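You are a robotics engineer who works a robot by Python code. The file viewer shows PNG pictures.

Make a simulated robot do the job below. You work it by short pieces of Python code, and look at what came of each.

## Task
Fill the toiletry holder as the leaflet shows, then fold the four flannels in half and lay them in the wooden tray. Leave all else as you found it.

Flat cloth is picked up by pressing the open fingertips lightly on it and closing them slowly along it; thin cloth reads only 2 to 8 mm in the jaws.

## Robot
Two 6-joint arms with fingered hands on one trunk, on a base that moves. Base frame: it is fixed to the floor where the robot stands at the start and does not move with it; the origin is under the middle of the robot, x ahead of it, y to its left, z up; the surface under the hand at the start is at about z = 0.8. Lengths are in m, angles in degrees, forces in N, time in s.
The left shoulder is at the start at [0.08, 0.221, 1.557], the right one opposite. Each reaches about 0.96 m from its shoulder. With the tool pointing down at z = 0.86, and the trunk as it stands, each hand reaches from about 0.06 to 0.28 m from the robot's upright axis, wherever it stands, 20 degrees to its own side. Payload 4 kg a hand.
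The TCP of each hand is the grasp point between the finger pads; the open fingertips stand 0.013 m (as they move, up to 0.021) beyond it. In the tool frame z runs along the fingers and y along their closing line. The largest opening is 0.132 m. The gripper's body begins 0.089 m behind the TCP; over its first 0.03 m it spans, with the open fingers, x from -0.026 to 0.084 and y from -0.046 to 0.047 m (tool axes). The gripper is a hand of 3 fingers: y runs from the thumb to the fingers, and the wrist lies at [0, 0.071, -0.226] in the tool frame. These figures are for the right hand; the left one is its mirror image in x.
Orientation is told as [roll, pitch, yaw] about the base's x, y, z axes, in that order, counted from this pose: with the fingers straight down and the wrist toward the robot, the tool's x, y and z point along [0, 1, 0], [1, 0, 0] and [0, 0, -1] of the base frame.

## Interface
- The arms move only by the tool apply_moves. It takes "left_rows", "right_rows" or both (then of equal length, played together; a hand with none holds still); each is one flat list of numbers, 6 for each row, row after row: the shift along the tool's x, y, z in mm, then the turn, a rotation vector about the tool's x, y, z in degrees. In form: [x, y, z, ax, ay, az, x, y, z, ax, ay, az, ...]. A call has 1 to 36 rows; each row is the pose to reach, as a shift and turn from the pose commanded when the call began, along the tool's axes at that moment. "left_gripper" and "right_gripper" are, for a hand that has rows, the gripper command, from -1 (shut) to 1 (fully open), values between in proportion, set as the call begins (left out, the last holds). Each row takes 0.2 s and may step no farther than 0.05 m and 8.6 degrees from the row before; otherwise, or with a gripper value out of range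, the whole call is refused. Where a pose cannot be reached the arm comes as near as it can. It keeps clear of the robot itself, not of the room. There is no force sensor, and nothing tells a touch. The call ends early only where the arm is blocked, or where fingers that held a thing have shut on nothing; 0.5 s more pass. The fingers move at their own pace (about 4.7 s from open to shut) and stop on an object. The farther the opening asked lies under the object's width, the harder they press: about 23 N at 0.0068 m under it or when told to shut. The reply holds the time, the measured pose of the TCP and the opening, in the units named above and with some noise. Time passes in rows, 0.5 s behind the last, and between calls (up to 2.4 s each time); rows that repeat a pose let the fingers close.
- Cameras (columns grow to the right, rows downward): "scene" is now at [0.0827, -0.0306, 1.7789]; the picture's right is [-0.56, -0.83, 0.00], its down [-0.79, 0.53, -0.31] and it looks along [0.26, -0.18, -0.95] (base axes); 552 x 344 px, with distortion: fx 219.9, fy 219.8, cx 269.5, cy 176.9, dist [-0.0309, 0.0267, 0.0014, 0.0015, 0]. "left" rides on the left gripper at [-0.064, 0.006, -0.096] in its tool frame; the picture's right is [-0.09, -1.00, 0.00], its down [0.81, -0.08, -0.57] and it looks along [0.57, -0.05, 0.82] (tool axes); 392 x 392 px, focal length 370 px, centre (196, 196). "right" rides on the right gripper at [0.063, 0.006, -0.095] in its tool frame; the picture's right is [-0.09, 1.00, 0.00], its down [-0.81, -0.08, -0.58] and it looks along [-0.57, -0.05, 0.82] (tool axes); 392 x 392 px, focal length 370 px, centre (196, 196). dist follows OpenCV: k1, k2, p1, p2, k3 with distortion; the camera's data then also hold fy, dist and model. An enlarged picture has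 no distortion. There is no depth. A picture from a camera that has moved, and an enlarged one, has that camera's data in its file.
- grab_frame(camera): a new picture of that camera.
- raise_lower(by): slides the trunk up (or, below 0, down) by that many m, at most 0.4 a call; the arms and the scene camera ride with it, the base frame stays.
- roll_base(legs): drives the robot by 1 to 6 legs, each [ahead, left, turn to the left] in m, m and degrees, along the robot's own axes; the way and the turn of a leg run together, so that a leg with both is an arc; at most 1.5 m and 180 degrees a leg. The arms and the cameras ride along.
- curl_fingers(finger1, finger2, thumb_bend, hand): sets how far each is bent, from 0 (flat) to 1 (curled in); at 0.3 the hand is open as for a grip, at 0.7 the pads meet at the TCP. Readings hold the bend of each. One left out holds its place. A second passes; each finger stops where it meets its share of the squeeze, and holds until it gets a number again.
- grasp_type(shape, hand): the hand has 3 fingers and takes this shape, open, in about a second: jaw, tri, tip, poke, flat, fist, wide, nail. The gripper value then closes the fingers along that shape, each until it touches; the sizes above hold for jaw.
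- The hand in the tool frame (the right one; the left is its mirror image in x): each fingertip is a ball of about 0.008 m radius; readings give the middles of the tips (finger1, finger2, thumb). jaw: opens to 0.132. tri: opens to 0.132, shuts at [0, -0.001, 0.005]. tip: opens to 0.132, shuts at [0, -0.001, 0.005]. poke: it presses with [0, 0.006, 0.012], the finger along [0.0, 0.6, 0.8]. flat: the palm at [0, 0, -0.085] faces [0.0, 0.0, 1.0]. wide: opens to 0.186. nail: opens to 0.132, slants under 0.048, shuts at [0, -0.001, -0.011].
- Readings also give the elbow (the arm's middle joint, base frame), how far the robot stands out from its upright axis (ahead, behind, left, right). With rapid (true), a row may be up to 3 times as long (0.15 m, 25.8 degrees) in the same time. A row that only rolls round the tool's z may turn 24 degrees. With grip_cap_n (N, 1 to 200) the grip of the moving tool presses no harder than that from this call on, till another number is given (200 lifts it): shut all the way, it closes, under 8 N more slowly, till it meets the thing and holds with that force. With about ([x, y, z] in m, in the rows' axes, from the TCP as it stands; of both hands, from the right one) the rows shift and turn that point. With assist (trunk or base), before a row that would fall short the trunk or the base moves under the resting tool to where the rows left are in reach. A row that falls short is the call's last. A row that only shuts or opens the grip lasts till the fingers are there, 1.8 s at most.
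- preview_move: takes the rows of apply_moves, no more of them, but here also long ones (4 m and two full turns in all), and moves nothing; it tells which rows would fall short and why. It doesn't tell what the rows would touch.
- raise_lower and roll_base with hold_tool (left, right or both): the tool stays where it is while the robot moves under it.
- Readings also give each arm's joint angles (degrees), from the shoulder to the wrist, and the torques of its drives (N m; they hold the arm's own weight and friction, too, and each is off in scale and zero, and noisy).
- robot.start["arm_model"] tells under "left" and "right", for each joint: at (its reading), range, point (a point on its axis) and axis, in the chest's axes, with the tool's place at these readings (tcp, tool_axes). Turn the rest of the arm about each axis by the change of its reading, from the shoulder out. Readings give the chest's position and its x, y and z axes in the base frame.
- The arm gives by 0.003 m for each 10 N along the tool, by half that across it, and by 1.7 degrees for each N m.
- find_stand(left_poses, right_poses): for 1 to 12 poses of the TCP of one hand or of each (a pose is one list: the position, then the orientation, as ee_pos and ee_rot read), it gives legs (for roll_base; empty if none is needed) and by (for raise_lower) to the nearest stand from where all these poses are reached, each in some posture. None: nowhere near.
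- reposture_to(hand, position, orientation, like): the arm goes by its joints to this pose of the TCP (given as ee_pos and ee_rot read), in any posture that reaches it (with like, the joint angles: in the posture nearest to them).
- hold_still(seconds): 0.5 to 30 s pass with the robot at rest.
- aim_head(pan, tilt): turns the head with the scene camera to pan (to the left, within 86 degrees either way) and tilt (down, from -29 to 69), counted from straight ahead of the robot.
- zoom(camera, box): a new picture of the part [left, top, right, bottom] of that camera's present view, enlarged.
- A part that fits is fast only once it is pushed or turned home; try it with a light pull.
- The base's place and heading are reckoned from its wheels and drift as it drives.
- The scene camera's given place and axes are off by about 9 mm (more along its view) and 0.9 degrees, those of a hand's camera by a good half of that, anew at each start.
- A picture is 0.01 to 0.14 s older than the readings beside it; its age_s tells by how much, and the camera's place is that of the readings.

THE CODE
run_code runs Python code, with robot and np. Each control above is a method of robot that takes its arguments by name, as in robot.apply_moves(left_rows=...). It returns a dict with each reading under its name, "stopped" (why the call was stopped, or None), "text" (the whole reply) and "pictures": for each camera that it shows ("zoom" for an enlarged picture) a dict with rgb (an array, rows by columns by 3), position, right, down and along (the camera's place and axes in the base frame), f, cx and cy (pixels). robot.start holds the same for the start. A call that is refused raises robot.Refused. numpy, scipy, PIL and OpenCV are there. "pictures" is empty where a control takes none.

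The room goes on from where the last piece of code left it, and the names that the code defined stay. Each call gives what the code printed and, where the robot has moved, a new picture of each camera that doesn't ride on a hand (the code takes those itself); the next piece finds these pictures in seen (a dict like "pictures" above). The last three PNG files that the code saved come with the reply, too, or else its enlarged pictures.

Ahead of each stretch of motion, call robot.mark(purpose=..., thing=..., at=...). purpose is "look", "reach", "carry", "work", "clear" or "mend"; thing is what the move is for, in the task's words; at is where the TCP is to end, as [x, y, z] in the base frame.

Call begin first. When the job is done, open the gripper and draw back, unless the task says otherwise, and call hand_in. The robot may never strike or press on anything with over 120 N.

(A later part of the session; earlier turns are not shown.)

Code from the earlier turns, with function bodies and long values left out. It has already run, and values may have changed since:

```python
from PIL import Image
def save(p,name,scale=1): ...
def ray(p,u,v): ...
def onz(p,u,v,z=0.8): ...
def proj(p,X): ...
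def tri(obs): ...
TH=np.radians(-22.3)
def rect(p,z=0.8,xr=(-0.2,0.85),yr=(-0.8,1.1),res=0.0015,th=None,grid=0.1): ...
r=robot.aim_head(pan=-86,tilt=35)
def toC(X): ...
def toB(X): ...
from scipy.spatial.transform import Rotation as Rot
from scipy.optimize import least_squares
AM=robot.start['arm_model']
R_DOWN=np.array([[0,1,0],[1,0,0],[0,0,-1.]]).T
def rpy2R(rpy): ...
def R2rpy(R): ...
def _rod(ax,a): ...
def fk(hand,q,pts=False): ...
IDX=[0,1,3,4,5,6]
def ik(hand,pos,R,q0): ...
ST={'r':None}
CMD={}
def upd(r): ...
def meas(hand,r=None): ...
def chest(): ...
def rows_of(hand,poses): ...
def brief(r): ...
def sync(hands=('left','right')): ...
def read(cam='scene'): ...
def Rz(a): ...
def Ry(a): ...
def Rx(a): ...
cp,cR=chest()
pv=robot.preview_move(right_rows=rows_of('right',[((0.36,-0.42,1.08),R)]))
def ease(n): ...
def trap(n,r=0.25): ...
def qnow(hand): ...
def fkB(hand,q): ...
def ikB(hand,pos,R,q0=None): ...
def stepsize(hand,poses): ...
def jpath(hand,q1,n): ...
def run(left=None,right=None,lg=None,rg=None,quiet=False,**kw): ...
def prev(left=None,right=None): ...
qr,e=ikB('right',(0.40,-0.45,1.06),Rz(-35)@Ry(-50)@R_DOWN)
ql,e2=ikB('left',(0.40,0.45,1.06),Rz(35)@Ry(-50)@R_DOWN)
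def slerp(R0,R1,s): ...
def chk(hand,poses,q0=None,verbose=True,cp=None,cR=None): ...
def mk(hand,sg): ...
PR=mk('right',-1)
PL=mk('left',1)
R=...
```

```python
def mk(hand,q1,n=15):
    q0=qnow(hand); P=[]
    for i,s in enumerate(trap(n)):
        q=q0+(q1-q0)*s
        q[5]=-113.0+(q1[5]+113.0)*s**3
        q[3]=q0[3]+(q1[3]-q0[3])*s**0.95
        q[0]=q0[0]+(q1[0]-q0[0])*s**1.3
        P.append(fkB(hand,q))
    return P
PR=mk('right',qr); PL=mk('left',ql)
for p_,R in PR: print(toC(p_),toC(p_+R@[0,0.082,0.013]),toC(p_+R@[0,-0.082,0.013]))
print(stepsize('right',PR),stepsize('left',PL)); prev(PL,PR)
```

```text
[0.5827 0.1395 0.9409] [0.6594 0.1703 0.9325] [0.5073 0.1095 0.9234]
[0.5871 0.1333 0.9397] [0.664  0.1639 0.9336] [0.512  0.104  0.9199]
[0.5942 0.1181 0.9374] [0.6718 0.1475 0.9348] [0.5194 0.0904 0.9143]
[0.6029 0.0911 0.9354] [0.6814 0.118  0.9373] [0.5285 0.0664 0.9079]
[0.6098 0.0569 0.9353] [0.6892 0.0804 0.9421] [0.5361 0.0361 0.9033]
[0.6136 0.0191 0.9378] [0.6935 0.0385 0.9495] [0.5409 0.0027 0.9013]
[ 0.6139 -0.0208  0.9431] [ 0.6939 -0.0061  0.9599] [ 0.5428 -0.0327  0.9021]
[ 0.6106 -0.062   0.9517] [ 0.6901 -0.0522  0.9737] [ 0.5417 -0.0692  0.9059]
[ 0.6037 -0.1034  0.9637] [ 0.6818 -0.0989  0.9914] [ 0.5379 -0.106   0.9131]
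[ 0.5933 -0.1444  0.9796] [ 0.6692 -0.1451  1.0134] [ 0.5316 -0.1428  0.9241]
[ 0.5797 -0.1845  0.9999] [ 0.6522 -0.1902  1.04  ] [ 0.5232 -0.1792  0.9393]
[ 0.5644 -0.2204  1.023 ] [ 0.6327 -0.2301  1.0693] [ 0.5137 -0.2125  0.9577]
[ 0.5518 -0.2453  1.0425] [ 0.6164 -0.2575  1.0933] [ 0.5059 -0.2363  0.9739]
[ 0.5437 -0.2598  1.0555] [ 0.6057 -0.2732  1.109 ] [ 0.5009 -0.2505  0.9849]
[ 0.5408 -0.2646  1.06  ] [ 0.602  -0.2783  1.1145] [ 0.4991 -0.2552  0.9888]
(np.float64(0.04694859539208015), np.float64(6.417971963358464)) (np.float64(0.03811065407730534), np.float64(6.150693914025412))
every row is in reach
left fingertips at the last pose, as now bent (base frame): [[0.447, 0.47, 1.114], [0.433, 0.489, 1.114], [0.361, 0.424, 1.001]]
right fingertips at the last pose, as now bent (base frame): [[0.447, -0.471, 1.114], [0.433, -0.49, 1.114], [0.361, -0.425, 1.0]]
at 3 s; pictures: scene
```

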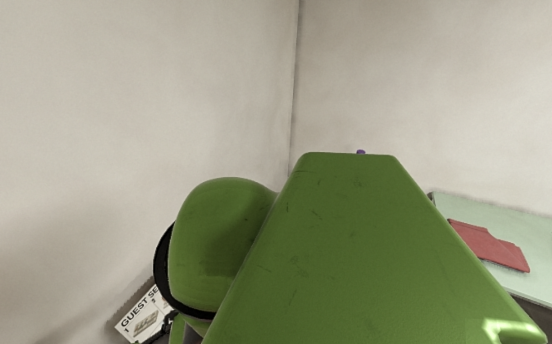

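```python
def leg_to(xy,head):
    x,y,h=ST['r']['robot x, y, heading']; th=np.radians(head-h)
    D=(Rz(-h)@np.r_[np.array(xy)-[x,y],0])[:2]
    if abs(th)<1e-4: v=D
    else:
        A=np.array([[np.sin(th),-(1-np.cos(th))],[1-np.cos(th),np.sin(th)]])/th; v=np.linalg.solve(A,D)
    return [float(v[0]),float(v[1]),float(head-h)]
robot.mark(purpose='look',thing='toiletries and leaflet',at=[float(v) for v in toB((0.33,-0.02,0.94))])
lg=leg_to(toB((-0.25,0.07)),-22.3); print(lg)
r=upd(robot.roll_base(legs=[lg])); print(brief(r),toC(r['robot x, y, heading'][:2]),r['stands out'])
r=upd(robot.aim_head(pan=-15,tilt=55)); sync()
S3=read(); save(S3,'s.png',2.5); Image.fromarray(rect(S3)).save('b.png')
```

```text
[-0.2358811517225811, 0.11926029030225953, -22.6]
t=5.7 stopped=None
 left C=[0.3492 0.2904 0.9408] rot=[0.0, 0.2, -22.4] w=0.1319 q=[0.0, 39.1, 0.0, 36.8, 0.0, -115.8, 0.0]
 right C=[ 0.333  -0.0229  0.9417] rot=[0.0, 0.2, -22.4] w=0.1319 q=[-12.6, 38.2, 0.0, 38.5, 9.0, -115.7, 13.7]
 base [-0.2071, 0.1588, -22.6] chest z 1.557 [-0.2519  0.0683] [0.73, 0.29, 0.29, 0.31]
at 8 s; pictures: scene, s.png, b.png
```

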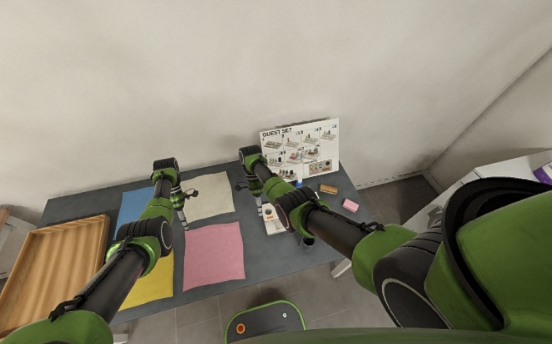

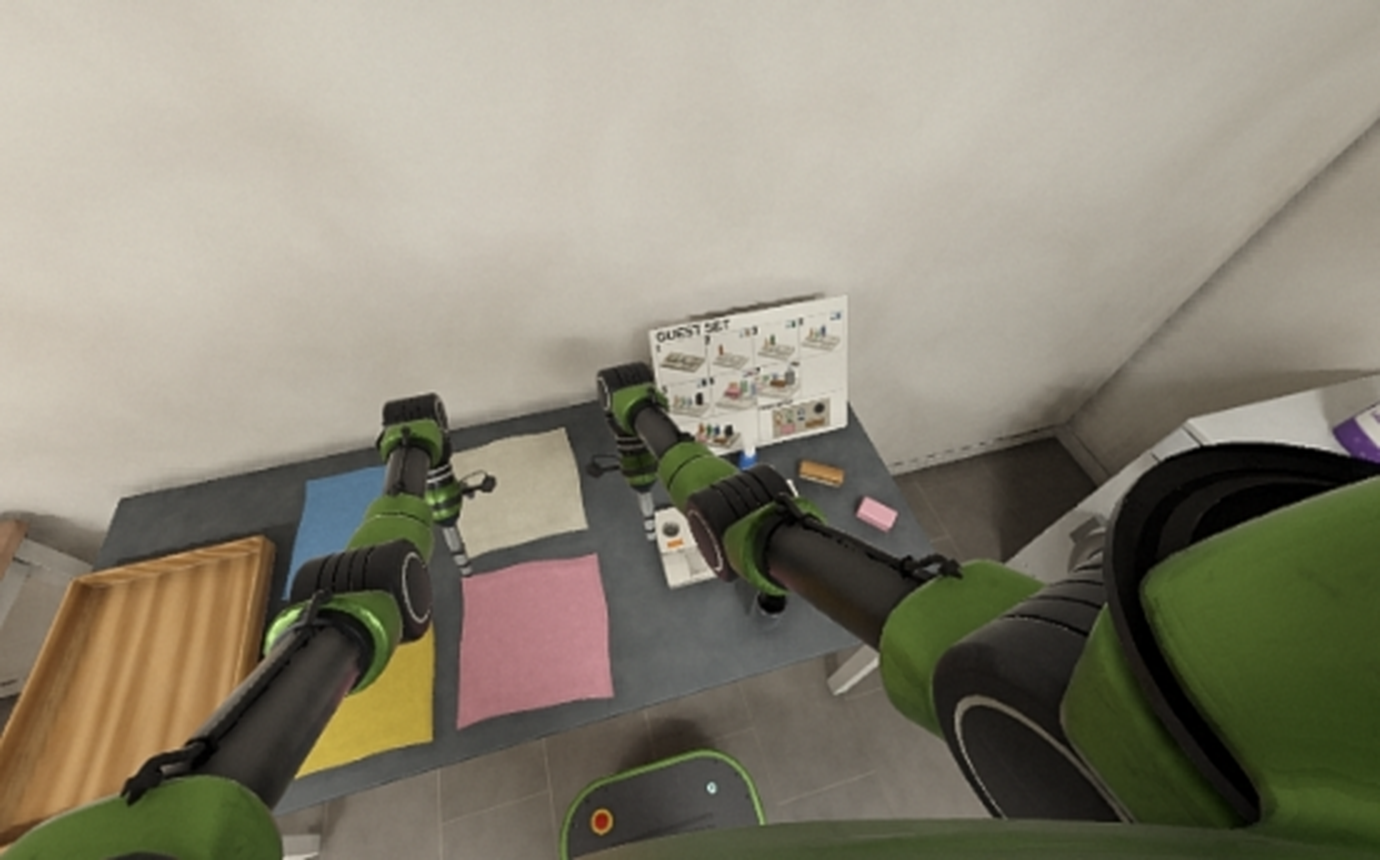

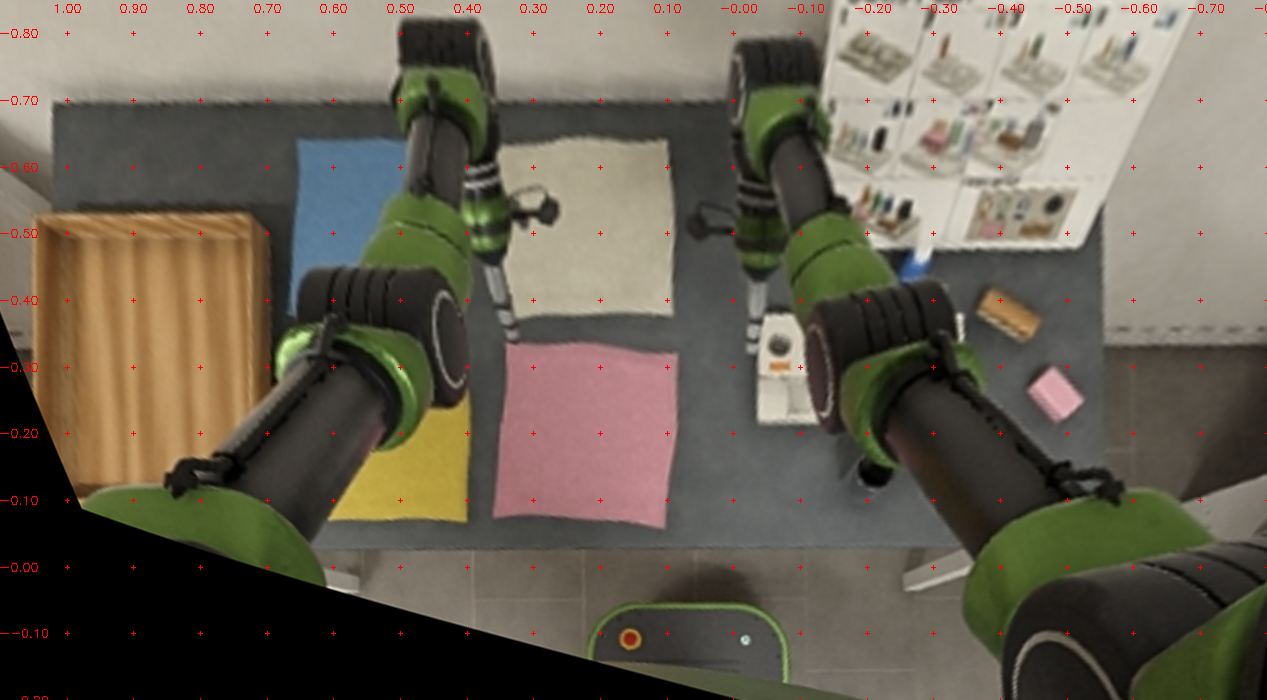

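```python
def zoom(box,name,cam='scene',scale=2):
    z=robot.zoom(camera=cam,box=[float(v) for v in box])['pictures']['zoom']; save(z,name,scale); return z
Z1=zoom([254,112,346,170],'z1.png',scale=2.5); Z2=zoom([258,138,344,192],'z2.png',scale=2.5); Z3=zoom([270,160,380,255],'z3.png')
```

```text
at 8 s; pictures: z1.png, z2.png, z3.png
```

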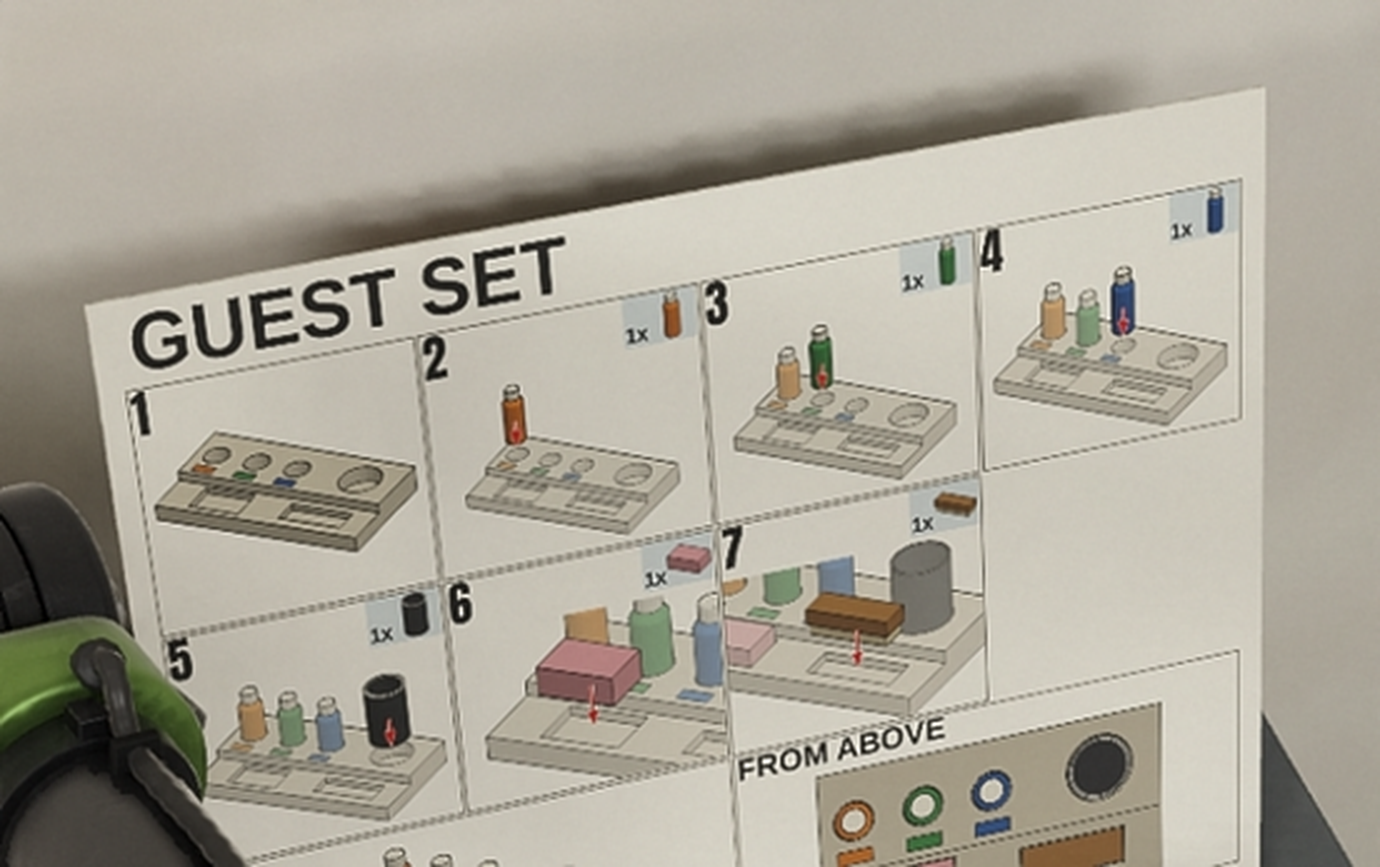

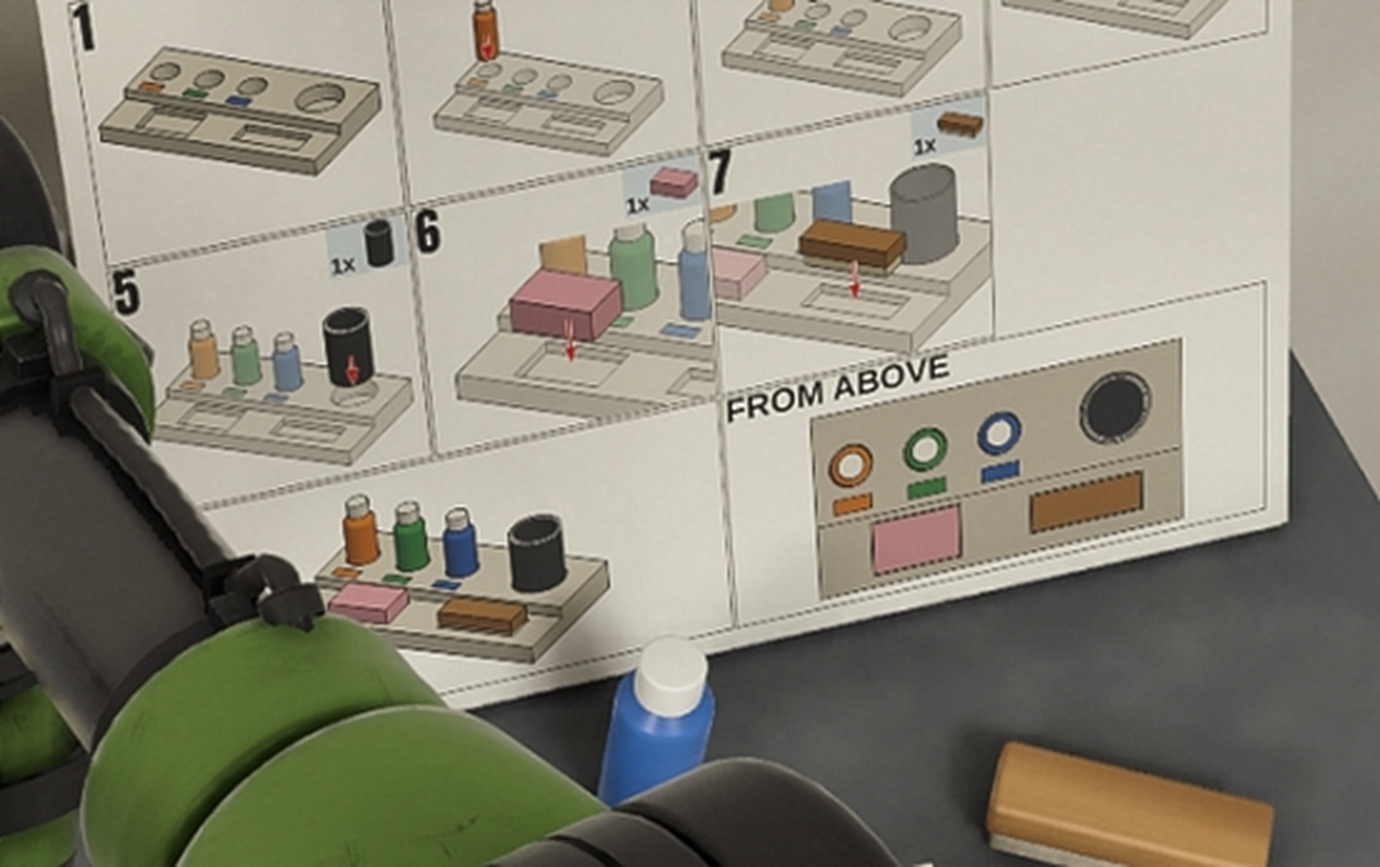

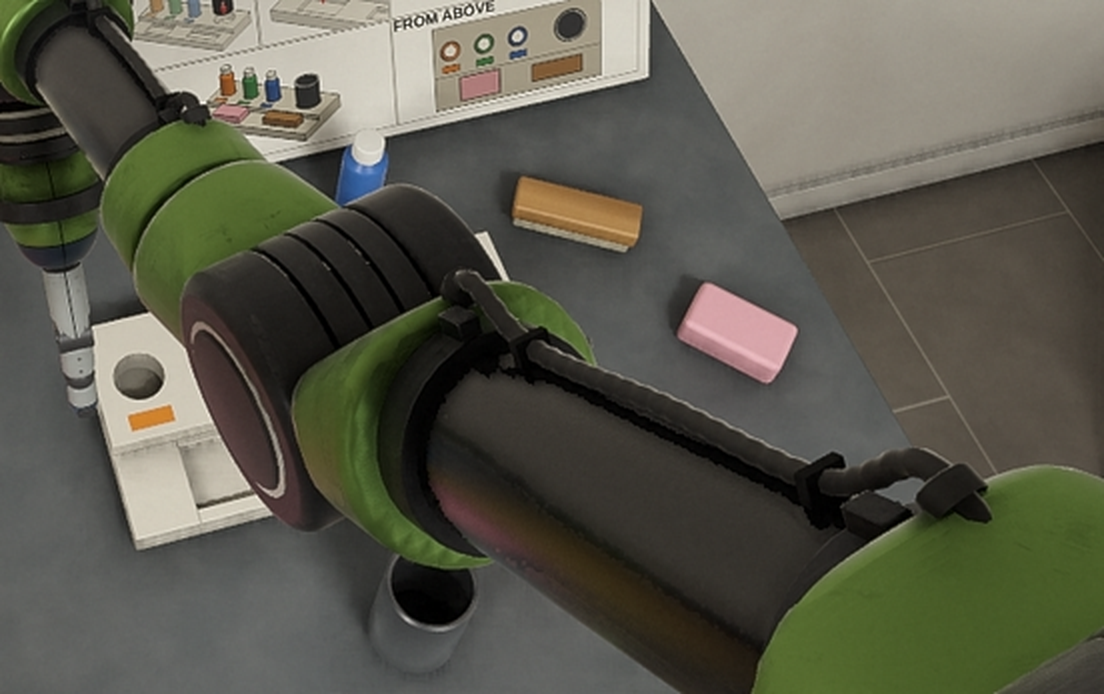

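```python
R1=read('right'); save(R1,'r.png',2.5)
Z4=zoom([200,280,360,344],'z1.png')
print(toC(onz(Z2,672/2.5,665/2.5,0.88)))
```

```text
[ 0.4243 -0.261   0.88  ]
at 8 s; pictures: r.png, z1.png
```

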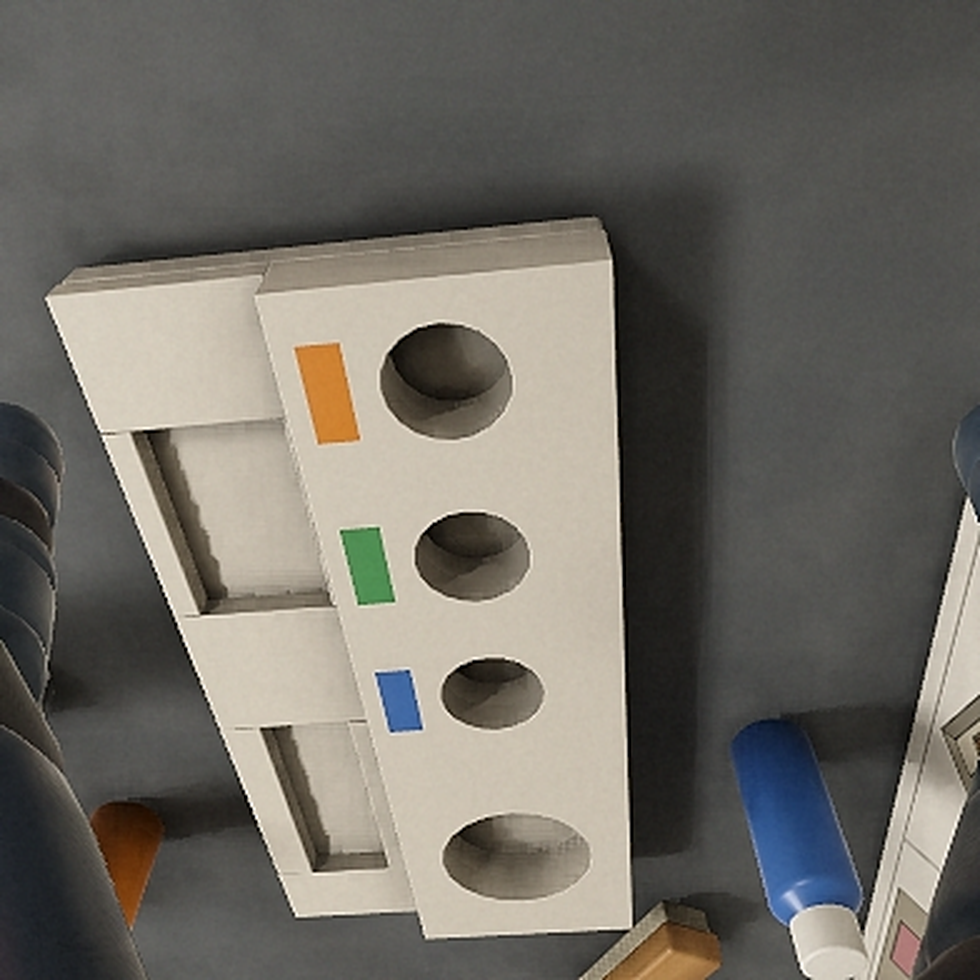

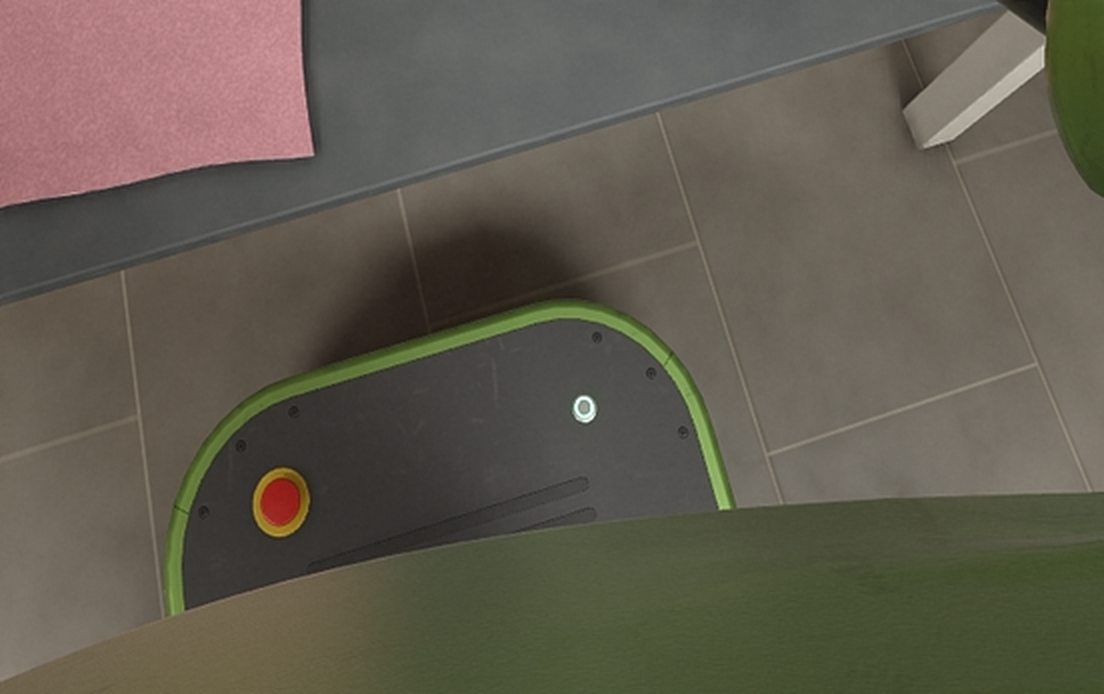

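```python
def P(p,u,v,z,s=2.5): return toC(onz(p,(u+0.5)/s-0.5,(v+0.5)/s-0.5,z))
print('cam',toC(R1['position']))
print('bottom BL',P(R1,597,218,0.8),'bottom FL',P(R1,78,268,0.8))
for z in (0.825,0.83,0.835,0.84):
    print(z,'top BL',P(R1,610,260,z),'tier FL',P(R1,257,293,z),'BR',P(R1,632,928,z))
for z in (0.81,0.815,0.82):
    print(z,'low FL',P(R1,47,297,z),'low FR',P(R1,295,917,z))
X,e=tri([(R1,446/2.5,380/2.5),(Z3,139/2,376/2)]); print(toC(X),e)
X,e=tri([(R1,327/2.5,393/2.5),(Z3,151/2,418/2)]); print(toC(X),e)
X,e=tri([(R1,47/2.5,297/2.5),(Z3,136/2,543/2)]); print(toC(X),e)
X,e=tri([(R1,835/2.5,972/2.5),(Z2,672/2.5,665/2.5)]); print('bluecap',toC(X),e)
print('blue base',P(R1,770,750,0.8),P(R1,732,750,0.8),P(R1,808,745,0.8),'orange base',P(R1,128,828,0.8))
print('cup',P(Z3,412,632,0.8,2),[P(Z3,432,592,z,2) for z in (0.86,0.87,0.88)])
```

```text
cam [0.3377 0.0402 1.0367]
bottom BL [ 0.3575 -0.042   0.8   ] bottom FL [ 0.2189 -0.0424  0.8   ]
0.825 top BL [ 0.3582 -0.0438  0.825 ] tier FL [ 0.2726 -0.0439  0.825 ] BR [ 0.3612 -0.3366  0.825 ]
0.83 top BL [ 0.3577 -0.0418  0.83  ] tier FL [ 0.2741 -0.042   0.83  ] BR [ 0.3606 -0.3277  0.83  ]
0.835 top BL [ 0.3573 -0.0398  0.835 ] tier FL [ 0.2757 -0.04    0.835 ] BR [ 0.3601 -0.3188  0.835 ]
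0.84 top BL [ 0.3568 -0.0378  0.84  ] tier FL [ 0.2772 -0.038   0.84  ] BR [ 0.3595 -0.3099  0.84  ]
0.81 low FL [ 0.2131 -0.0458  0.81  ] low FR [ 0.2142 -0.34    0.81  ]
0.815 low FL [ 0.2159 -0.0439  0.815 ] low FR [ 0.2169 -0.3316  0.815 ]
0.82 low FL [ 0.2186 -0.042   0.82  ] low FR [ 0.2196 -0.3232  0.82  ]
[ 0.3158 -0.0674  0.8323] [0.0010663307326019616, 0.0010663307326020212]
[ 0.2852 -0.0679  0.8316] [0.001673648891122147, 0.0016736488911222155]
[ 0.2136 -0.0412  0.8121] [0.004008798635311142, 0.00400879863531111]
bluecap [ 0.4184 -0.2582  0.8875] [0.0011000291616174692, 0.0011000291616173122]
blue base [ 0.4185 -0.2587  0.8   ] [ 0.4037 -0.2573  0.8   ] [ 0.4329 -0.2571  0.8   ] orange base [ 0.1535 -0.2835  0.8   ]
cup [ 0.1171 -0.1902  0.8   ] [array([ 0.121 , -0.1955,  0.86  ]), array([ 0.1182, -0.1929,  0.87  ]), array([ 0.1155, -0.1903,  0.88  ])]
at 8 s; pictures: none, as the robot has not moved
```

```python
THd=np.degrees(TH)
def RC(yaw,tilt=0,roll=0):
    # tool orientation in base frame; yaw: direction of tool y in the counter frame; tilt about tool y (+: tips lean to tool -x), roll about tool x
    return Rz(THd+yaw)@R_DOWN@Ry(-tilt)@Rx(roll)
def margin(hand,q):
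    m=AM[hand]; return min(min(q[i]-m['range'][i][0],m['range'][i][1]-q[i]) for i in IDX)
def stand(a,b,z,head=0): return toB((a+0.003,b,z)),Rz(THd+head)
def test(hand,poses,st,q0):
    cp,cR=st; out=[]
    for pc,R in poses:
        q,e=ik(hand,cR.T@(toB(pc)-cp),cR.T@R,q0); out.append((q,e))
    return out
poses=[((0.154,-0.284,0.875),RC(90)),((0.154,-0.284,0.96),RC(90)),((0.316,-0.067,0.88),RC(90)),((0.316,-0.067,0.95),RC(90)),((0.418,-0.258,0.875),RC(90)),((0.418,-0.258,0.95),RC(90)),
((0.117,-0.19,0.85),RC(90)),((0.117,-0.19,0.93),RC(90)),((0.25,-0.47,0.812),RC(40)),((0.25,-0.47,0.90),RC(40)),((0.37,-0.40,0.815),RC(60)),((0.37,-0.40,0.90),RC(60)),((0.245,-0.12,0.825),RC(90))]
q0=[0,0,0,80,45,-90,-60]
for a in (-0.2,-0.16,-0.12):
  for b in (0.07,0.0,-0.06):
    for z in (1.557,1.52,1.49):
        o=test('right',poses,stand(a,b,z),q0)
        print(a,b,z,' '.join('%3.0f'%margin('right',q) if e<1e-3 else '  x' for q,e in o))
print(o[0][0])
```

```text
-0.2 0.07 1.557  39  28  21  11  31  31  30  20   x  22   x  33  28
-0.2 0.07 1.52  34  23  15   6  37  26  26  15  32  16   x  26  23
-0.2 0.07 1.49  30  19  11   2  32  22  22  12  26  12  20  21  19
-0.2 0.0 1.557  30  19  19   8  32  26  20  10  32  15   x  26  24
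-0.2 0.0 1.52  25  14  12   3  32  21  15   5  24  10   x  19  18
-0.2 0.0 1.49  21  11   8   x  27  17  11   1  19   6  30  15  13
-0.2 -0.06 1.557  22  11  19   6  26  23  14   3  26  10   x  21  21
-0.2 -0.06 1.52  17   6  12   1  29  18   8   x  18   5  24  15  15
-0.2 -0.06 1.49  13   3   7   x  24  14   4   x  13   1  24  10  10
-0.16 0.07 1.557  41  31  18   8  39  28  31  21  36  21   x  29  27
-0.16 0.07 1.52  37  25  13   4  33  23  26  16  30  16  31  23  21
-0.16 0.07 1.49  33  20   9   0  29  19  22  12  25  12  32  19  17
-0.16 0.0 1.557  31  20  15   4  34  23  19   9  29  15  15  22  21
-0.16 0.0 1.52  26  15   9   x  28  18  14   4  23  10  31  17  15
-0.16 0.0 1.49  22  12   5   x  24  14  10   0  18   6  25  13  11
-0.16 -0.06 1.557  22  11  14   3  31  19  12   1  24  10  27  17  18
-0.16 -0.06 1.52  17   6   8   x  25  14   6   x  17   5  26  12  12
-0.16 -0.06 1.49  13   2   3   x  20  10   2   x  13   1  20   8   7
-0.12 0.07 1.557  41  27  16   6  37  26  31  22  36  22  31  27  25
-0.12 0.07 1.52  36  21  11   1  31  21  27  17  29  17  35  21  20
-0.12 0.07 1.49  30  16   7   x  27  18  23  13  25  13  30  17  16
-0.12 0.0 1.557  32  22  12   2  31  20  17   7  29  16  35  20  19
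-0.12 0.0 1.52  28  17   6   x  26  16  13   2  23  11  28  15  13
-0.12 0.0 1.49  24  13   2   x  22  12   9   x  18   7  23  11   9
-0.12 -0.06 1.557  21  10  10   x  27  16  10   x  23  10  30  15  15
-0.12 -0.06 1.52  16   6   4   x  21  11   4   x  18   5  23  10   9
-0.12 -0.06 1.49  13   2   x   x  17   8   0   x  13   1  18   6   5
[ -19.1875  -26.8157    0.      116.7144  -38.3614 -102.2685  -75.1342]
at 8 s; pictures: none, as the robot has not moved
```

```python
robot.mark(purpose='reach',thing='orange bottle',at=[float(v) for v in toB((0.154,-0.284,0.96))])
r=upd(robot.roll_base(legs=[[0.13,0,0]])); sync(); print(brief(r),toC(r['robot x, y, heading'][:2]))
R2=read('right'); save(R2,'r.png',2.5)
q1,e=ikB('right',toB((0.154,-0.284,0.97)),RC(90),[40,0,0,100,-40,-90,-40]); print(q1,e)
q0=qnow('right'); PR=[]
for s in trap(16):
    q=q0+(q1-q0)*s; q[5]=-113+(q1[5]+113)*s; PR.append(fkB('right',q))
for p_,R in PR: print(toC(p_),toC(p_+R@[0,0.07,0.013]),toC(p_+R@[0,-0.07,0.013]),R2rpy(R).round(0))
print(stepsize('right',PR)); prev(None,PR)
```

```text
t=9.6 stopped=None
 left C=[0.4771 0.2906 0.9404] rot=[-0.1, 0.3, -22.4] w=0.1319 q=[0.0, 39.1, 0.0, 36.8, 0.0, -115.8, 0.0]
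 right C=[ 0.4608 -0.0228  0.9415] rot=[-0.1, 0.2, -22.4] w=0.1319 q=[-12.6, 38.2, 0.0, 38.5, 9.0, -115.7, 13.7]
 base [-0.0882, 0.1124, -22.3] chest z 1.557 [-0.1243  0.0705]
[  17.5222  -27.0631    0.      121.8081  -38.16    -82.4863 -106.5383] 9.437389820338205e-11
[ 0.468  -0.0237  0.9379] [ 0.5386 -0.0232  0.9288] [ 0.3988 -0.0237  0.921 ] [  1.  -3. -22.]
[ 0.4683 -0.0326  0.9304] [ 0.5391 -0.0291  0.9236] [ 0.3998 -0.0351  0.9114] [  2.  -5. -20.]
[ 0.4671 -0.0477  0.9194] [ 0.5377 -0.0391  0.9163] [ 0.3999 -0.0544  0.8969] [  3.  -8. -16.]
[ 0.4617 -0.0688  0.907 ] [ 0.5311 -0.053   0.9088] [ 0.3971 -0.0817  0.8798] [  4. -12. -10.]
[ 0.4501 -0.0929  0.8966] [ 0.5167 -0.0686  0.9033] [ 0.3896 -0.113   0.865 ] [  4. -16.  -3.]
[ 0.4329 -0.1165  0.89  ] [ 0.4953 -0.0838  0.9004] [ 0.3774 -0.1442  0.8551] [  3. -19.   5.]
[ 0.4106 -0.1397  0.887 ] [ 0.4674 -0.0987  0.8996] [ 0.3609 -0.1749  0.8501] [  1. -21.  13.]
[ 0.3834 -0.1622  0.8873] [ 0.4337 -0.1135  0.9004] [ 0.3402 -0.2047  0.85  ] [ -1. -21.  22.]
[ 0.352  -0.184   0.8911] [ 0.395  -0.1285  0.9029] [ 0.3159 -0.2335  0.8548] [ -4. -20.  31.]
[ 0.3171 -0.2053  0.8983] [ 0.352  -0.1439  0.9073] [ 0.2882 -0.261   0.8647] [ -6. -18.  39.]
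[ 0.2792 -0.2259  0.9094] [ 0.3056 -0.16    0.914 ] [ 0.2576 -0.287   0.8797] [ -6. -14.  47.]
[ 0.2389 -0.246   0.9247] [ 0.2566 -0.1771  0.9239] [ 0.2247 -0.3113  0.9   ] [ -6. -10.  54.]
[ 0.2023 -0.263   0.9419] [ 0.2122 -0.1928  0.9358] [ 0.1944 -0.331   0.9222] [-4. -6. 60.]
[ 0.1756 -0.2748  0.9566] [ 0.18   -0.2045  0.9467] [ 0.1721 -0.3441  0.9406] [-2. -2. 64.]
[ 0.1594 -0.2817  0.9665] [ 0.1605 -0.2116  0.9543] [ 0.1585 -0.3516  0.9528] [-1. -1. 67.]
[ 0.154 -0.284  0.97 ] [ 0.154 -0.214  0.957] [ 0.154 -0.354  0.957] [-0.  0. 68.]
(np.float64(0.04750147808611892), np.float64(8.651343417946615))
right hand would fall short: row 15, 16 (row 15: the arm would meet the robot's body; short by 0.009 m and 1.0 degrees; the last pose is in reach with the trunk moved by -0.15 m; with assist the robot looks for a place from which the rows are in reach)
right fingertips at the last pose, as now bent (base frame): [[0.049, -0.248, 0.966], [0.071, -0.257, 0.966], [0.003, -0.39, 0.967]]
at 10 s; pictures: scene, r.png
```

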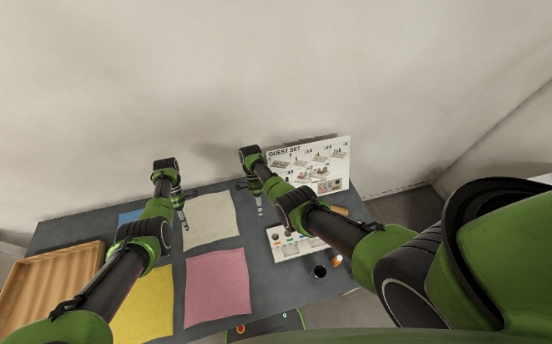

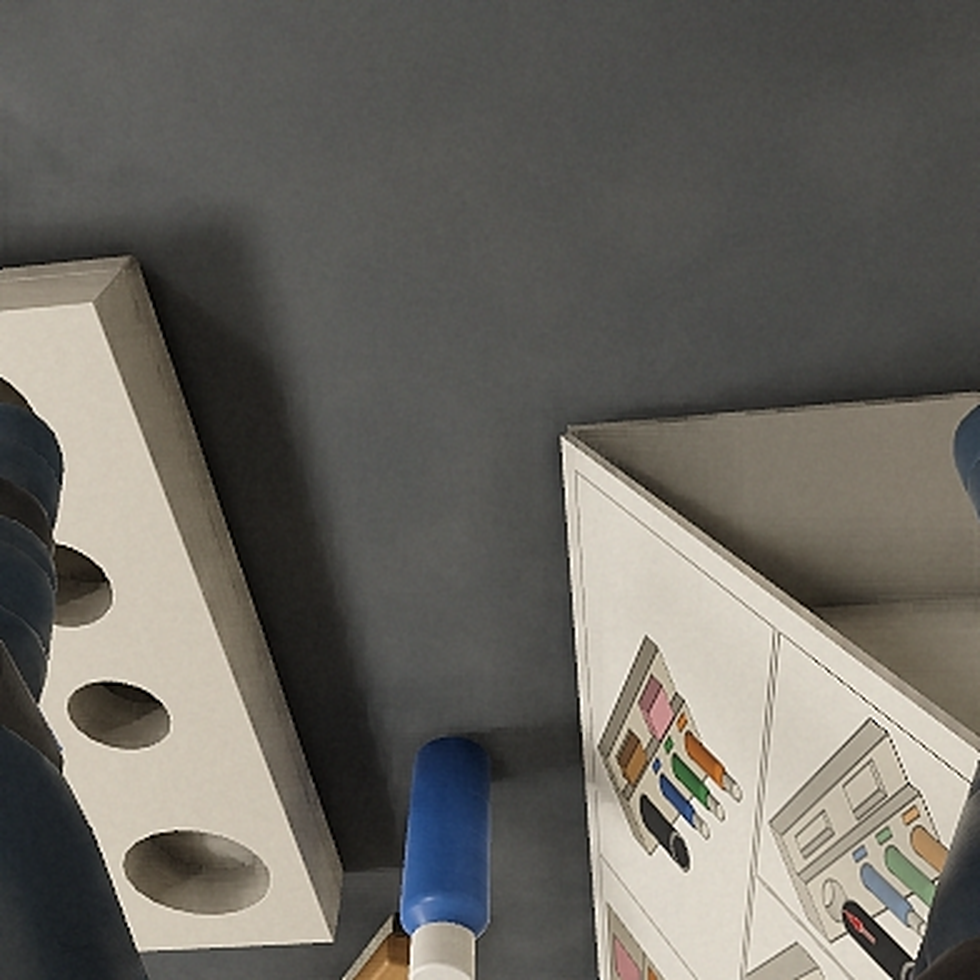

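```python
S4=seen['scene']
Z5=zoom([260,200,380,290],'z1.png',scale=2.5)
def pv1(hand,pc,R,q0=None,via=None):
    q,e=ikB(hand,toB(pc),R,q0)
    qa=qnow(hand); ps=[]
    for s in np.linspace(0,1,9)[1:]:
        qq=qa+(q-qa)*s; qq[5]=np.clip(qq[5],-113,113); ps.append(fkB(hand,qq))
    t=robot.preview_move(**{hand+'_rows':rows_of(hand,ps)})['text'].split('\n')[0]
    print(pc,q.round(0),'%.4f'%e,t[:150])
for pc in [(0.154,-0.284,0.94),(0.154,-0.284,0.875),(0.117,-0.19,0.93),(0.117,-0.19,0.85),(0.117,-0.19,0.90),(0.2,-0.284,0.97)]:
    for yaw in (90,60,120): pv1('right',pc,RC(yaw),[20,0,0,100,-40,-90,-90])
```

```text
(0.154, -0.284, 0.94) [  18.  -27.    0.  117.  -39.  -79. -103.] 0.0000 right hand would fall short: row 8 (row 8: the arm would meet the robot's body; short by 0.011 m and 2.0 degrees; the last pose is in reach with the t
(0.154, -0.284, 0.94) [  17.  -21.    0.  113.  -39. -100.  -81.] 0.0000 every row is in reach
(0.154, -0.284, 0.94) [  24.  -31.    0.  119.  -27.  -57. -135.] 0.0000 right hand would fall short: row 8 (row 8: the arm would meet the robot's body; short by 0.054 m and 14.0 degrees; no clear posture reaches the last p
(0.154, -0.284, 0.875) [ 18. -25.   0. 104. -40. -71. -97.] 0.0000 every row is in reach
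(0.154, -0.284, 0.875) [ 17. -19.   0. 101. -39. -91. -75.] 0.0000 every row is in reach
(0.154, -0.284, 0.875) [  24.  -29.    0.  107.  -31.  -48. -129.] 0.0000 right hand would fall short: row 8 (row 8: the arm would meet the robot's body; short by 0.037 m and 11.0 degrees; no clear posture reaches the last p
(0.117, -0.19, 0.93) [-11. -33.   0. 118. -39. -93. -78.] 0.0000 every row is in reach
(0.117, -0.19, 0.93) [  -6.  -28.    0.  116.  -34. -110.  -59.] 0.0000 every row is in reach
(0.117, -0.19, 0.93) [ -10.  -39.    0.  121.  -40.  -71. -100.] 0.0000 every row is in reach
(0.117, -0.19, 0.85) [-11. -30.   0. 103. -39. -84. -71.] 0.0000 every row is in reach
(0.117, -0.19, 0.85) [  -6.  -25.    0.  100.  -32. -100.  -52.] 0.0000 every row is in reach
(0.117, -0.19, 0.85) [-10. -35.   0. 105. -43. -62. -92.] 0.0000 every row is in reach
(0.117, -0.19, 0.9) [-11. -32.   0. 113. -39. -90. -75.] 0.0000 every row is in reach
(0.117, -0.19, 0.9) [  -6.  -27.    0.  110.  -33. -106.  -56.] 0.0000 every row is in reach
(0.117, -0.19, 0.9) [-10. -38.   0. 115. -41. -68. -97.] 0.0000 every row is in reach
(0.2, -0.284, 0.97) [  14.  -20.    0.  117.  -39.  -86. -106.] 0.0000 every row is in reach
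(0.2, -0.284, 0.97) [  14.  -14.    0.  113.  -40. -106.  -83.] 0.0000 every row is in reach
(0.2, -0.284, 0.97) [  19.  -25.    0.  121.  -27.  -66. -134.] 0.0000 every row is in reach
at 10 s; pictures: scene, z1.png
```

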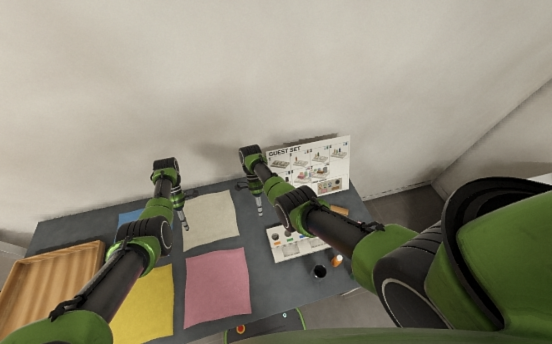

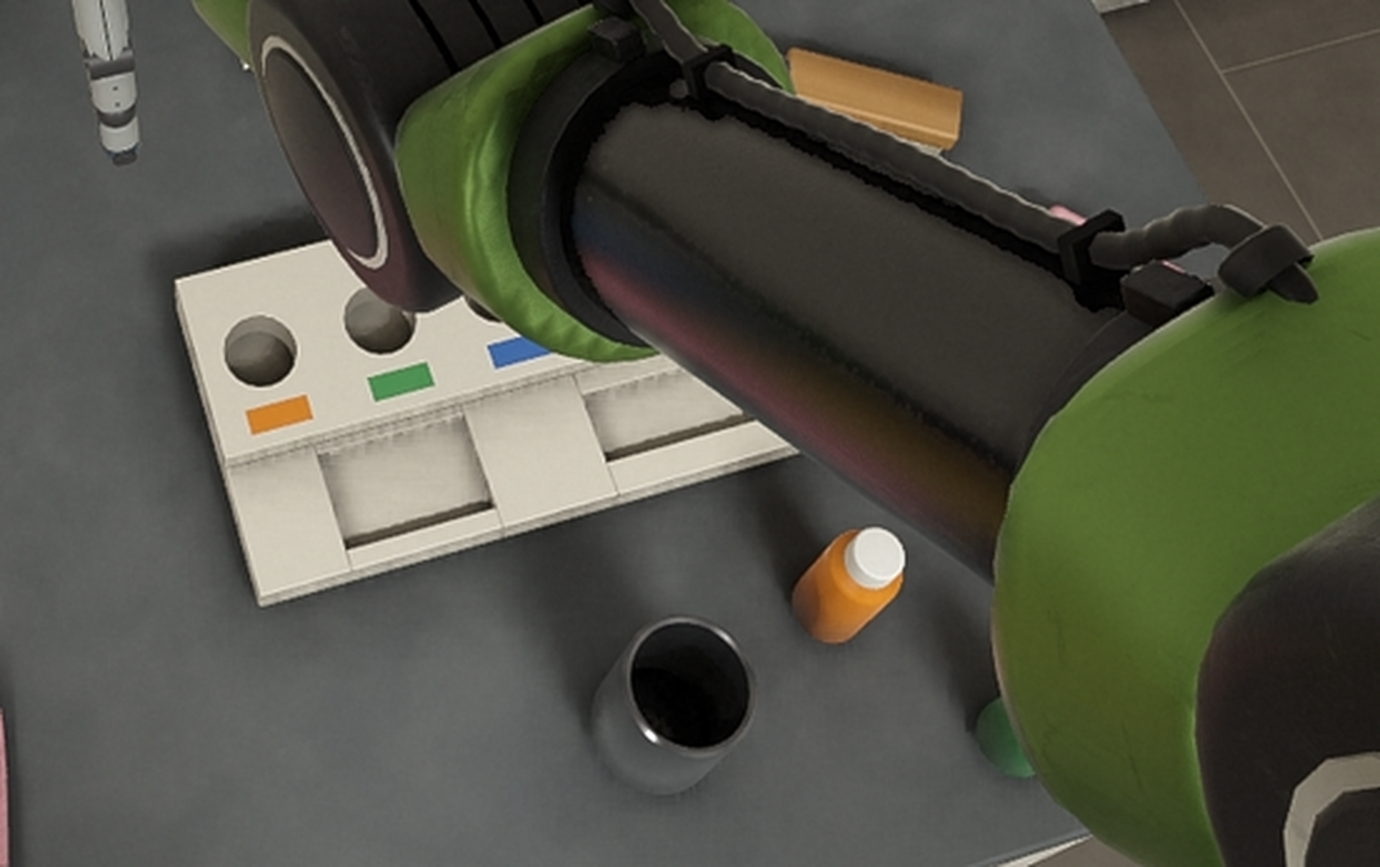

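```python
print('orange',P(Z5,826,607,0.8),P(Z5,879,553,0.888),'green',P(Z5,1012,740,0.8),'cup',P(Z5,657,730,0.8),[P(Z5,691,681,z) for z in (0.87,0.875,0.88)],P(Z5,627,681,0.875),P(Z5,755,681,0.875),'hole',P(Z5,260,350,0.83))
for pc in [(0.072,-0.345,0.95),(0.072,-0.345,0.87)]:
    for yaw in (0,15,30,45,60): pv1('right',pc,RC(yaw),[40,0,0,100,-40,-90,-60])
for pc in [(0.154,-0.284,0.96),(0.154,-0.284,0.87)]:
    for yaw in (45,60,75): pv1('right',pc,RC(yaw),[40,0,0,100,-40,-90,-60])
```

```text
orange [ 0.1465 -0.2847  0.8   ] [ 0.1471 -0.2858  0.888 ] green [ 0.074  -0.3401  0.8   ] cup [ 0.1179 -0.191   0.8   ] [array([ 0.123 , -0.1948,  0.87  ]), array([ 0.1222, -0.1935,  0.875 ]), array([ 0.1215, -0.1922,  0.88  ])] [ 0.129 -0.168  0.875] [ 0.1155 -0.219   0.875 ] hole [ 0.3176 -0.0652  0.83  ]
(0.072, -0.345, 0.95) [  48.  -20.    0.  113.  -31. -115.  -57.] 0.0147 every row is in reach
(0.072, -0.345, 0.95) [  44.  -20.    0.  113.  -36. -113.  -67.] 0.0000 every row is in reach
(0.072, -0.345, 0.95) [  42.  -22.    0.  115.  -39. -104.  -78.] 0.0000 every row is in reach
(0.072, -0.345, 0.95) [ 41. -25.   0. 117. -40. -94. -88.] 0.0000 every row is in reach
(0.072, -0.345, 0.95) [ 41. -28.   0. 119. -39. -84. -99.] 0.0000 right hand would fall short: row 8 (row 8: the arm would meet the robot's body; short by 0.024 m and 3.0 degrees; no clear posture reaches the last po
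(0.072, -0.345, 0.87) [  46.  -15.    0.   97.  -29. -109.  -49.] 0.0000 every row is in reach
(0.072, -0.345, 0.87) [  44.  -18.    0.   98.  -34. -102.  -60.] 0.0000 every row is in reach
(0.072, -0.345, 0.87) [ 42. -20.   0. 100. -38. -94. -70.] 0.0000 every row is in reach
(0.072, -0.345, 0.87) [ 41. -23.   0. 102. -40. -84. -80.] 0.0000 every row is in reach
(0.072, -0.345, 0.87) [ 41. -25.   0. 104. -41. -74. -91.] 0.0000 every row is in reach
(0.154, -0.284, 0.96) [  19.  -18.    0.  114.  -38. -111.  -73.] 0.0000 every row is in reach
(0.154, -0.284, 0.96) [  17.  -21.    0.  116.  -40. -102.  -83.] 0.0000 every row is in reach
(0.154, -0.284, 0.96) [ 17. -24.   0. 118. -40. -92. -94.] 0.0000 every row is in reach
(0.154, -0.284, 0.87) [ 19. -17.   0.  98. -36. -99. -64.] 0.0000 every row is in reach
(0.154, -0.284, 0.87) [ 17. -19.   0. 100. -39. -91. -74.] 0.0000 every row is in reach
(0.154, -0.284, 0.87) [ 17. -22.   0. 102. -41. -81. -85.] 0.0000 every row is in reach
at 10 s; pictures: scene
```

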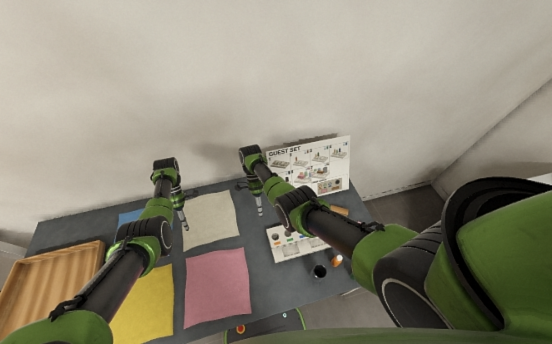

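```python
def ik_soft(hand,pos,R,q0,w=0.02,lim=112.5):
    cp,cR=chest(); pos=cR.T@(np.array(pos)-cp); R=cR.T@R
    m=AM[hand]; lo=np.array([m['range'][i][0]+2 for i in IDX]); hi=np.array([m['range'][i][1]-2 for i in IDX]); lo[4]=-lim; hi[4]=lim
    def f(x):
        q=np.zeros(7); q[IDX]=x; T,Rt=fk(hand,q)
        return np.r_[(T-pos),w*Rot.from_matrix(Rt@R.T).as_rotvec()]
    s=least_squares(f,np.clip(np.array(q0,float)[IDX],lo+1e-3,hi-1e-3),bounds=(lo,hi),max_nfev=80)
    q=np.zeros(7); q[IDX]=s.x; return q
def retime(hand,dense,vmax=0.045,wmax=7.5,r=0.25,nmin=2,start=None):
    D=[start or CMD[hand]]+list(dense)
    c=np.r_[0,np.cumsum([max(np.linalg.norm(np.array(a[0])-b[0])/vmax,np.degrees(Rot.from_matrix(a[1].T@b[1]).magnitude())/wmax,1e-9) for a,b in zip(D,D[1:])])]
    n=max(nmin,int(np.ceil(c[-1]/(1-r)))); out=[]
    for s in trap(n,r)*c[-1]:
        i=min(max(np.searchsorted(c,s)-1,0),len(D)-2); f=np.clip((s-c[i])/(c[i+1]-c[i]),0,1)
        out.append((np.array(D[i][0])*(1-f)+np.array(D[i+1][0])*f,slerp(D[i][1],D[i+1][1],f)))
    return out
p0,R0_=CMD['right']; p1=toB((0.149,-0.284,0.95)); q=qnow('right'); dense=[]
for s in np.linspace(0,1,31)[1:]:
    pos=p0+(p1-p0)*s; R=RC(60*min(1,s*1.15))
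    q=ik_soft('right',pos,R,q,w=0.05); dense.append(fkB('right',q))
dense[-1]=(p1,RC(60))
PR=retime('right',dense)
for p_,R in PR: print(toC(p_),toC(p_+R@[0,0.06,0.015]),toC(p_+R@[0,-0.06,0.015]),R2rpy(R).round(0))
print(stepsize('right',PR)); chk('right',PR); prev(None,PR)
```

```text
[ 0.46   -0.0236  0.9415] [ 0.5199 -0.0235  0.9258] [ 0.3999 -0.0237  0.9271] [ -0.   1. -22.]
[ 0.4576 -0.0257  0.9413] [ 0.5171 -0.0251  0.9243] [ 0.3972 -0.0266  0.9283] [ -0.   2. -22.]
[ 0.4536 -0.0294  0.9411] [ 0.5124 -0.0277  0.9219] [ 0.3927 -0.0315  0.9303] [ -1.   4. -20.]
[ 0.4458 -0.0362  0.941 ] [ 0.5035 -0.0326  0.9191] [ 0.3846 -0.0404  0.9332] [ -1.   7. -19.]
[ 0.4332 -0.0469  0.9412] [ 0.4893 -0.0406  0.916 ] [ 0.3719 -0.0542  0.9368] [ -1.  10. -16.]
[ 0.4155 -0.0621  0.9413] [ 0.4693 -0.0521  0.9126] [ 0.3547 -0.0733  0.9409] [ -0.  14. -12.]
[ 0.4    -0.0775  0.9373] [ 0.451  -0.0624  0.9059] [ 0.3403 -0.0936  0.94  ] [ 3. 17. -7.]
[ 0.3914 -0.0873  0.9331] [ 0.4398 -0.0654  0.9014] [ 0.3333 -0.1084  0.9364] [ 8. 17. -0.]
[ 0.3828 -0.0959  0.9313] [ 0.428  -0.0674  0.9002] [ 0.3267 -0.1217  0.9346] [15. 17.  6.]
[ 0.3723 -0.1056  0.9307] [ 0.4138 -0.0709  0.9007] [ 0.3185 -0.1359  0.9336] [21. 16. 12.]
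[ 0.3591 -0.1175  0.9304] [ 0.3964 -0.0771  0.9021] [ 0.3078 -0.152   0.9328] [27. 15. 18.]
[ 0.3424 -0.1323  0.9303] [ 0.375  -0.0868  0.904 ] [ 0.2939 -0.1706  0.9322] [33. 14. 24.]
[ 0.322  -0.1501  0.9303] [ 0.3498 -0.1002  0.9064] [ 0.2764 -0.1918  0.9316] [40. 12. 29.]
[ 0.2974 -0.1715  0.9305] [ 0.3203 -0.1181  0.9092] [ 0.2546 -0.216   0.9312] [46. 11. 34.]
[ 0.2676 -0.1972  0.9307] [ 0.2859 -0.1411  0.9124] [ 0.2271 -0.244   0.9311] [53.  9. 38.]
[ 0.2338 -0.2262  0.9313] [ 0.2487 -0.1682  0.9157] [ 0.195  -0.2743  0.9317] [59.  8. 41.]
[ 0.1997 -0.2551  0.9321] [ 0.2127 -0.1961  0.9185] [ 0.1615 -0.3037  0.9331] [65.  7. 42.]
[ 0.1693 -0.281   0.9327] [ 0.1856 -0.2226  0.9209] [ 0.1281 -0.3272  0.9332] [68.  6. 39.]
[ 0.1671 -0.2814  0.9346] [ 0.1845 -0.2235  0.9216] [ 0.1261 -0.3277  0.9328] [60.  5. 38.]
[ 0.1648 -0.2817  0.9365] [ 0.1836 -0.2245  0.9224] [ 0.1245 -0.3284  0.9325] [53.  5. 38.]
[ 0.1626 -0.282   0.9384] [ 0.1829 -0.2255  0.9235] [ 0.1231 -0.3292  0.9323] [45.  4. 38.]
[ 0.1604 -0.2823  0.9403] [ 0.1822 -0.2266  0.9248] [ 0.1219 -0.3301  0.9322] [38.  4. 37.]
[ 0.1582 -0.2827  0.9422] [ 0.1815 -0.2276  0.9263] [ 0.121  -0.3311  0.9323] [31.  3. 37.]
[ 0.156 -0.283  0.944] [ 0.181  -0.2287  0.928 ] [ 0.1203 -0.3321  0.9325] [23.  2. 37.]
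[ 0.1542 -0.2832  0.9456] [ 0.1805 -0.2296  0.9296] [ 0.1198 -0.3331  0.9329] [17.  2. 37.]
[ 0.1526 -0.2835  0.9469] [ 0.18   -0.2304  0.9311] [ 0.1195 -0.3339  0.9334] [12.  1. 37.]
[ 0.1513 -0.2837  0.948 ] [ 0.1797 -0.231   0.9325] [ 0.1193 -0.3346  0.9339] [ 8.  1. 37.]
[ 0.1503 -0.2838  0.9489] [ 0.1794 -0.2314  0.9335] [ 0.1191 -0.3352  0.9343] [ 4.  0. 38.]
[ 0.1496 -0.2839  0.9495] [ 0.1792 -0.2318  0.9343] [ 0.1191 -0.3356  0.9347] [ 2.  0. 38.]
[ 0.1491 -0.284   0.9499] [ 0.179  -0.232   0.9348] [ 0.119  -0.3359  0.9349] [ 0.  0. 38.]
[ 0.149 -0.284  0.95 ] [ 0.179 -0.232  0.935] [ 0.119 -0.336  0.935] [-0.  0. 38.]
(np.float64(0.04466541671186502), np.float64(7.444308340804082))
right worst 0.1866 min [ -13.   38.    0.    2.  -42. -114.  -95.] max [  20.   53.    0.   34.    9. -101.   13.] maxstep [ 6.  4.  0. 11.  5.  3.  9.]
right hand would fall short: row 18, 19, 20, 21, 22, 23, 24, 25, 26, 27, 28, 29, 30, 31 (row 18: joint 3 at its end (1 is at the shoulder); short by 0.011 m and 1.0 degrees; another posture of the arm reaches the last pose; with assist the robot looks for a place from which the rows are in reach)
right fingertips at the last pose, as now bent (base frame): [[0.078, -0.264, 0.946], [0.093, -0.283, 0.946], [-0.032, -0.365, 0.947]]
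at 10 s; pictures: scene
```

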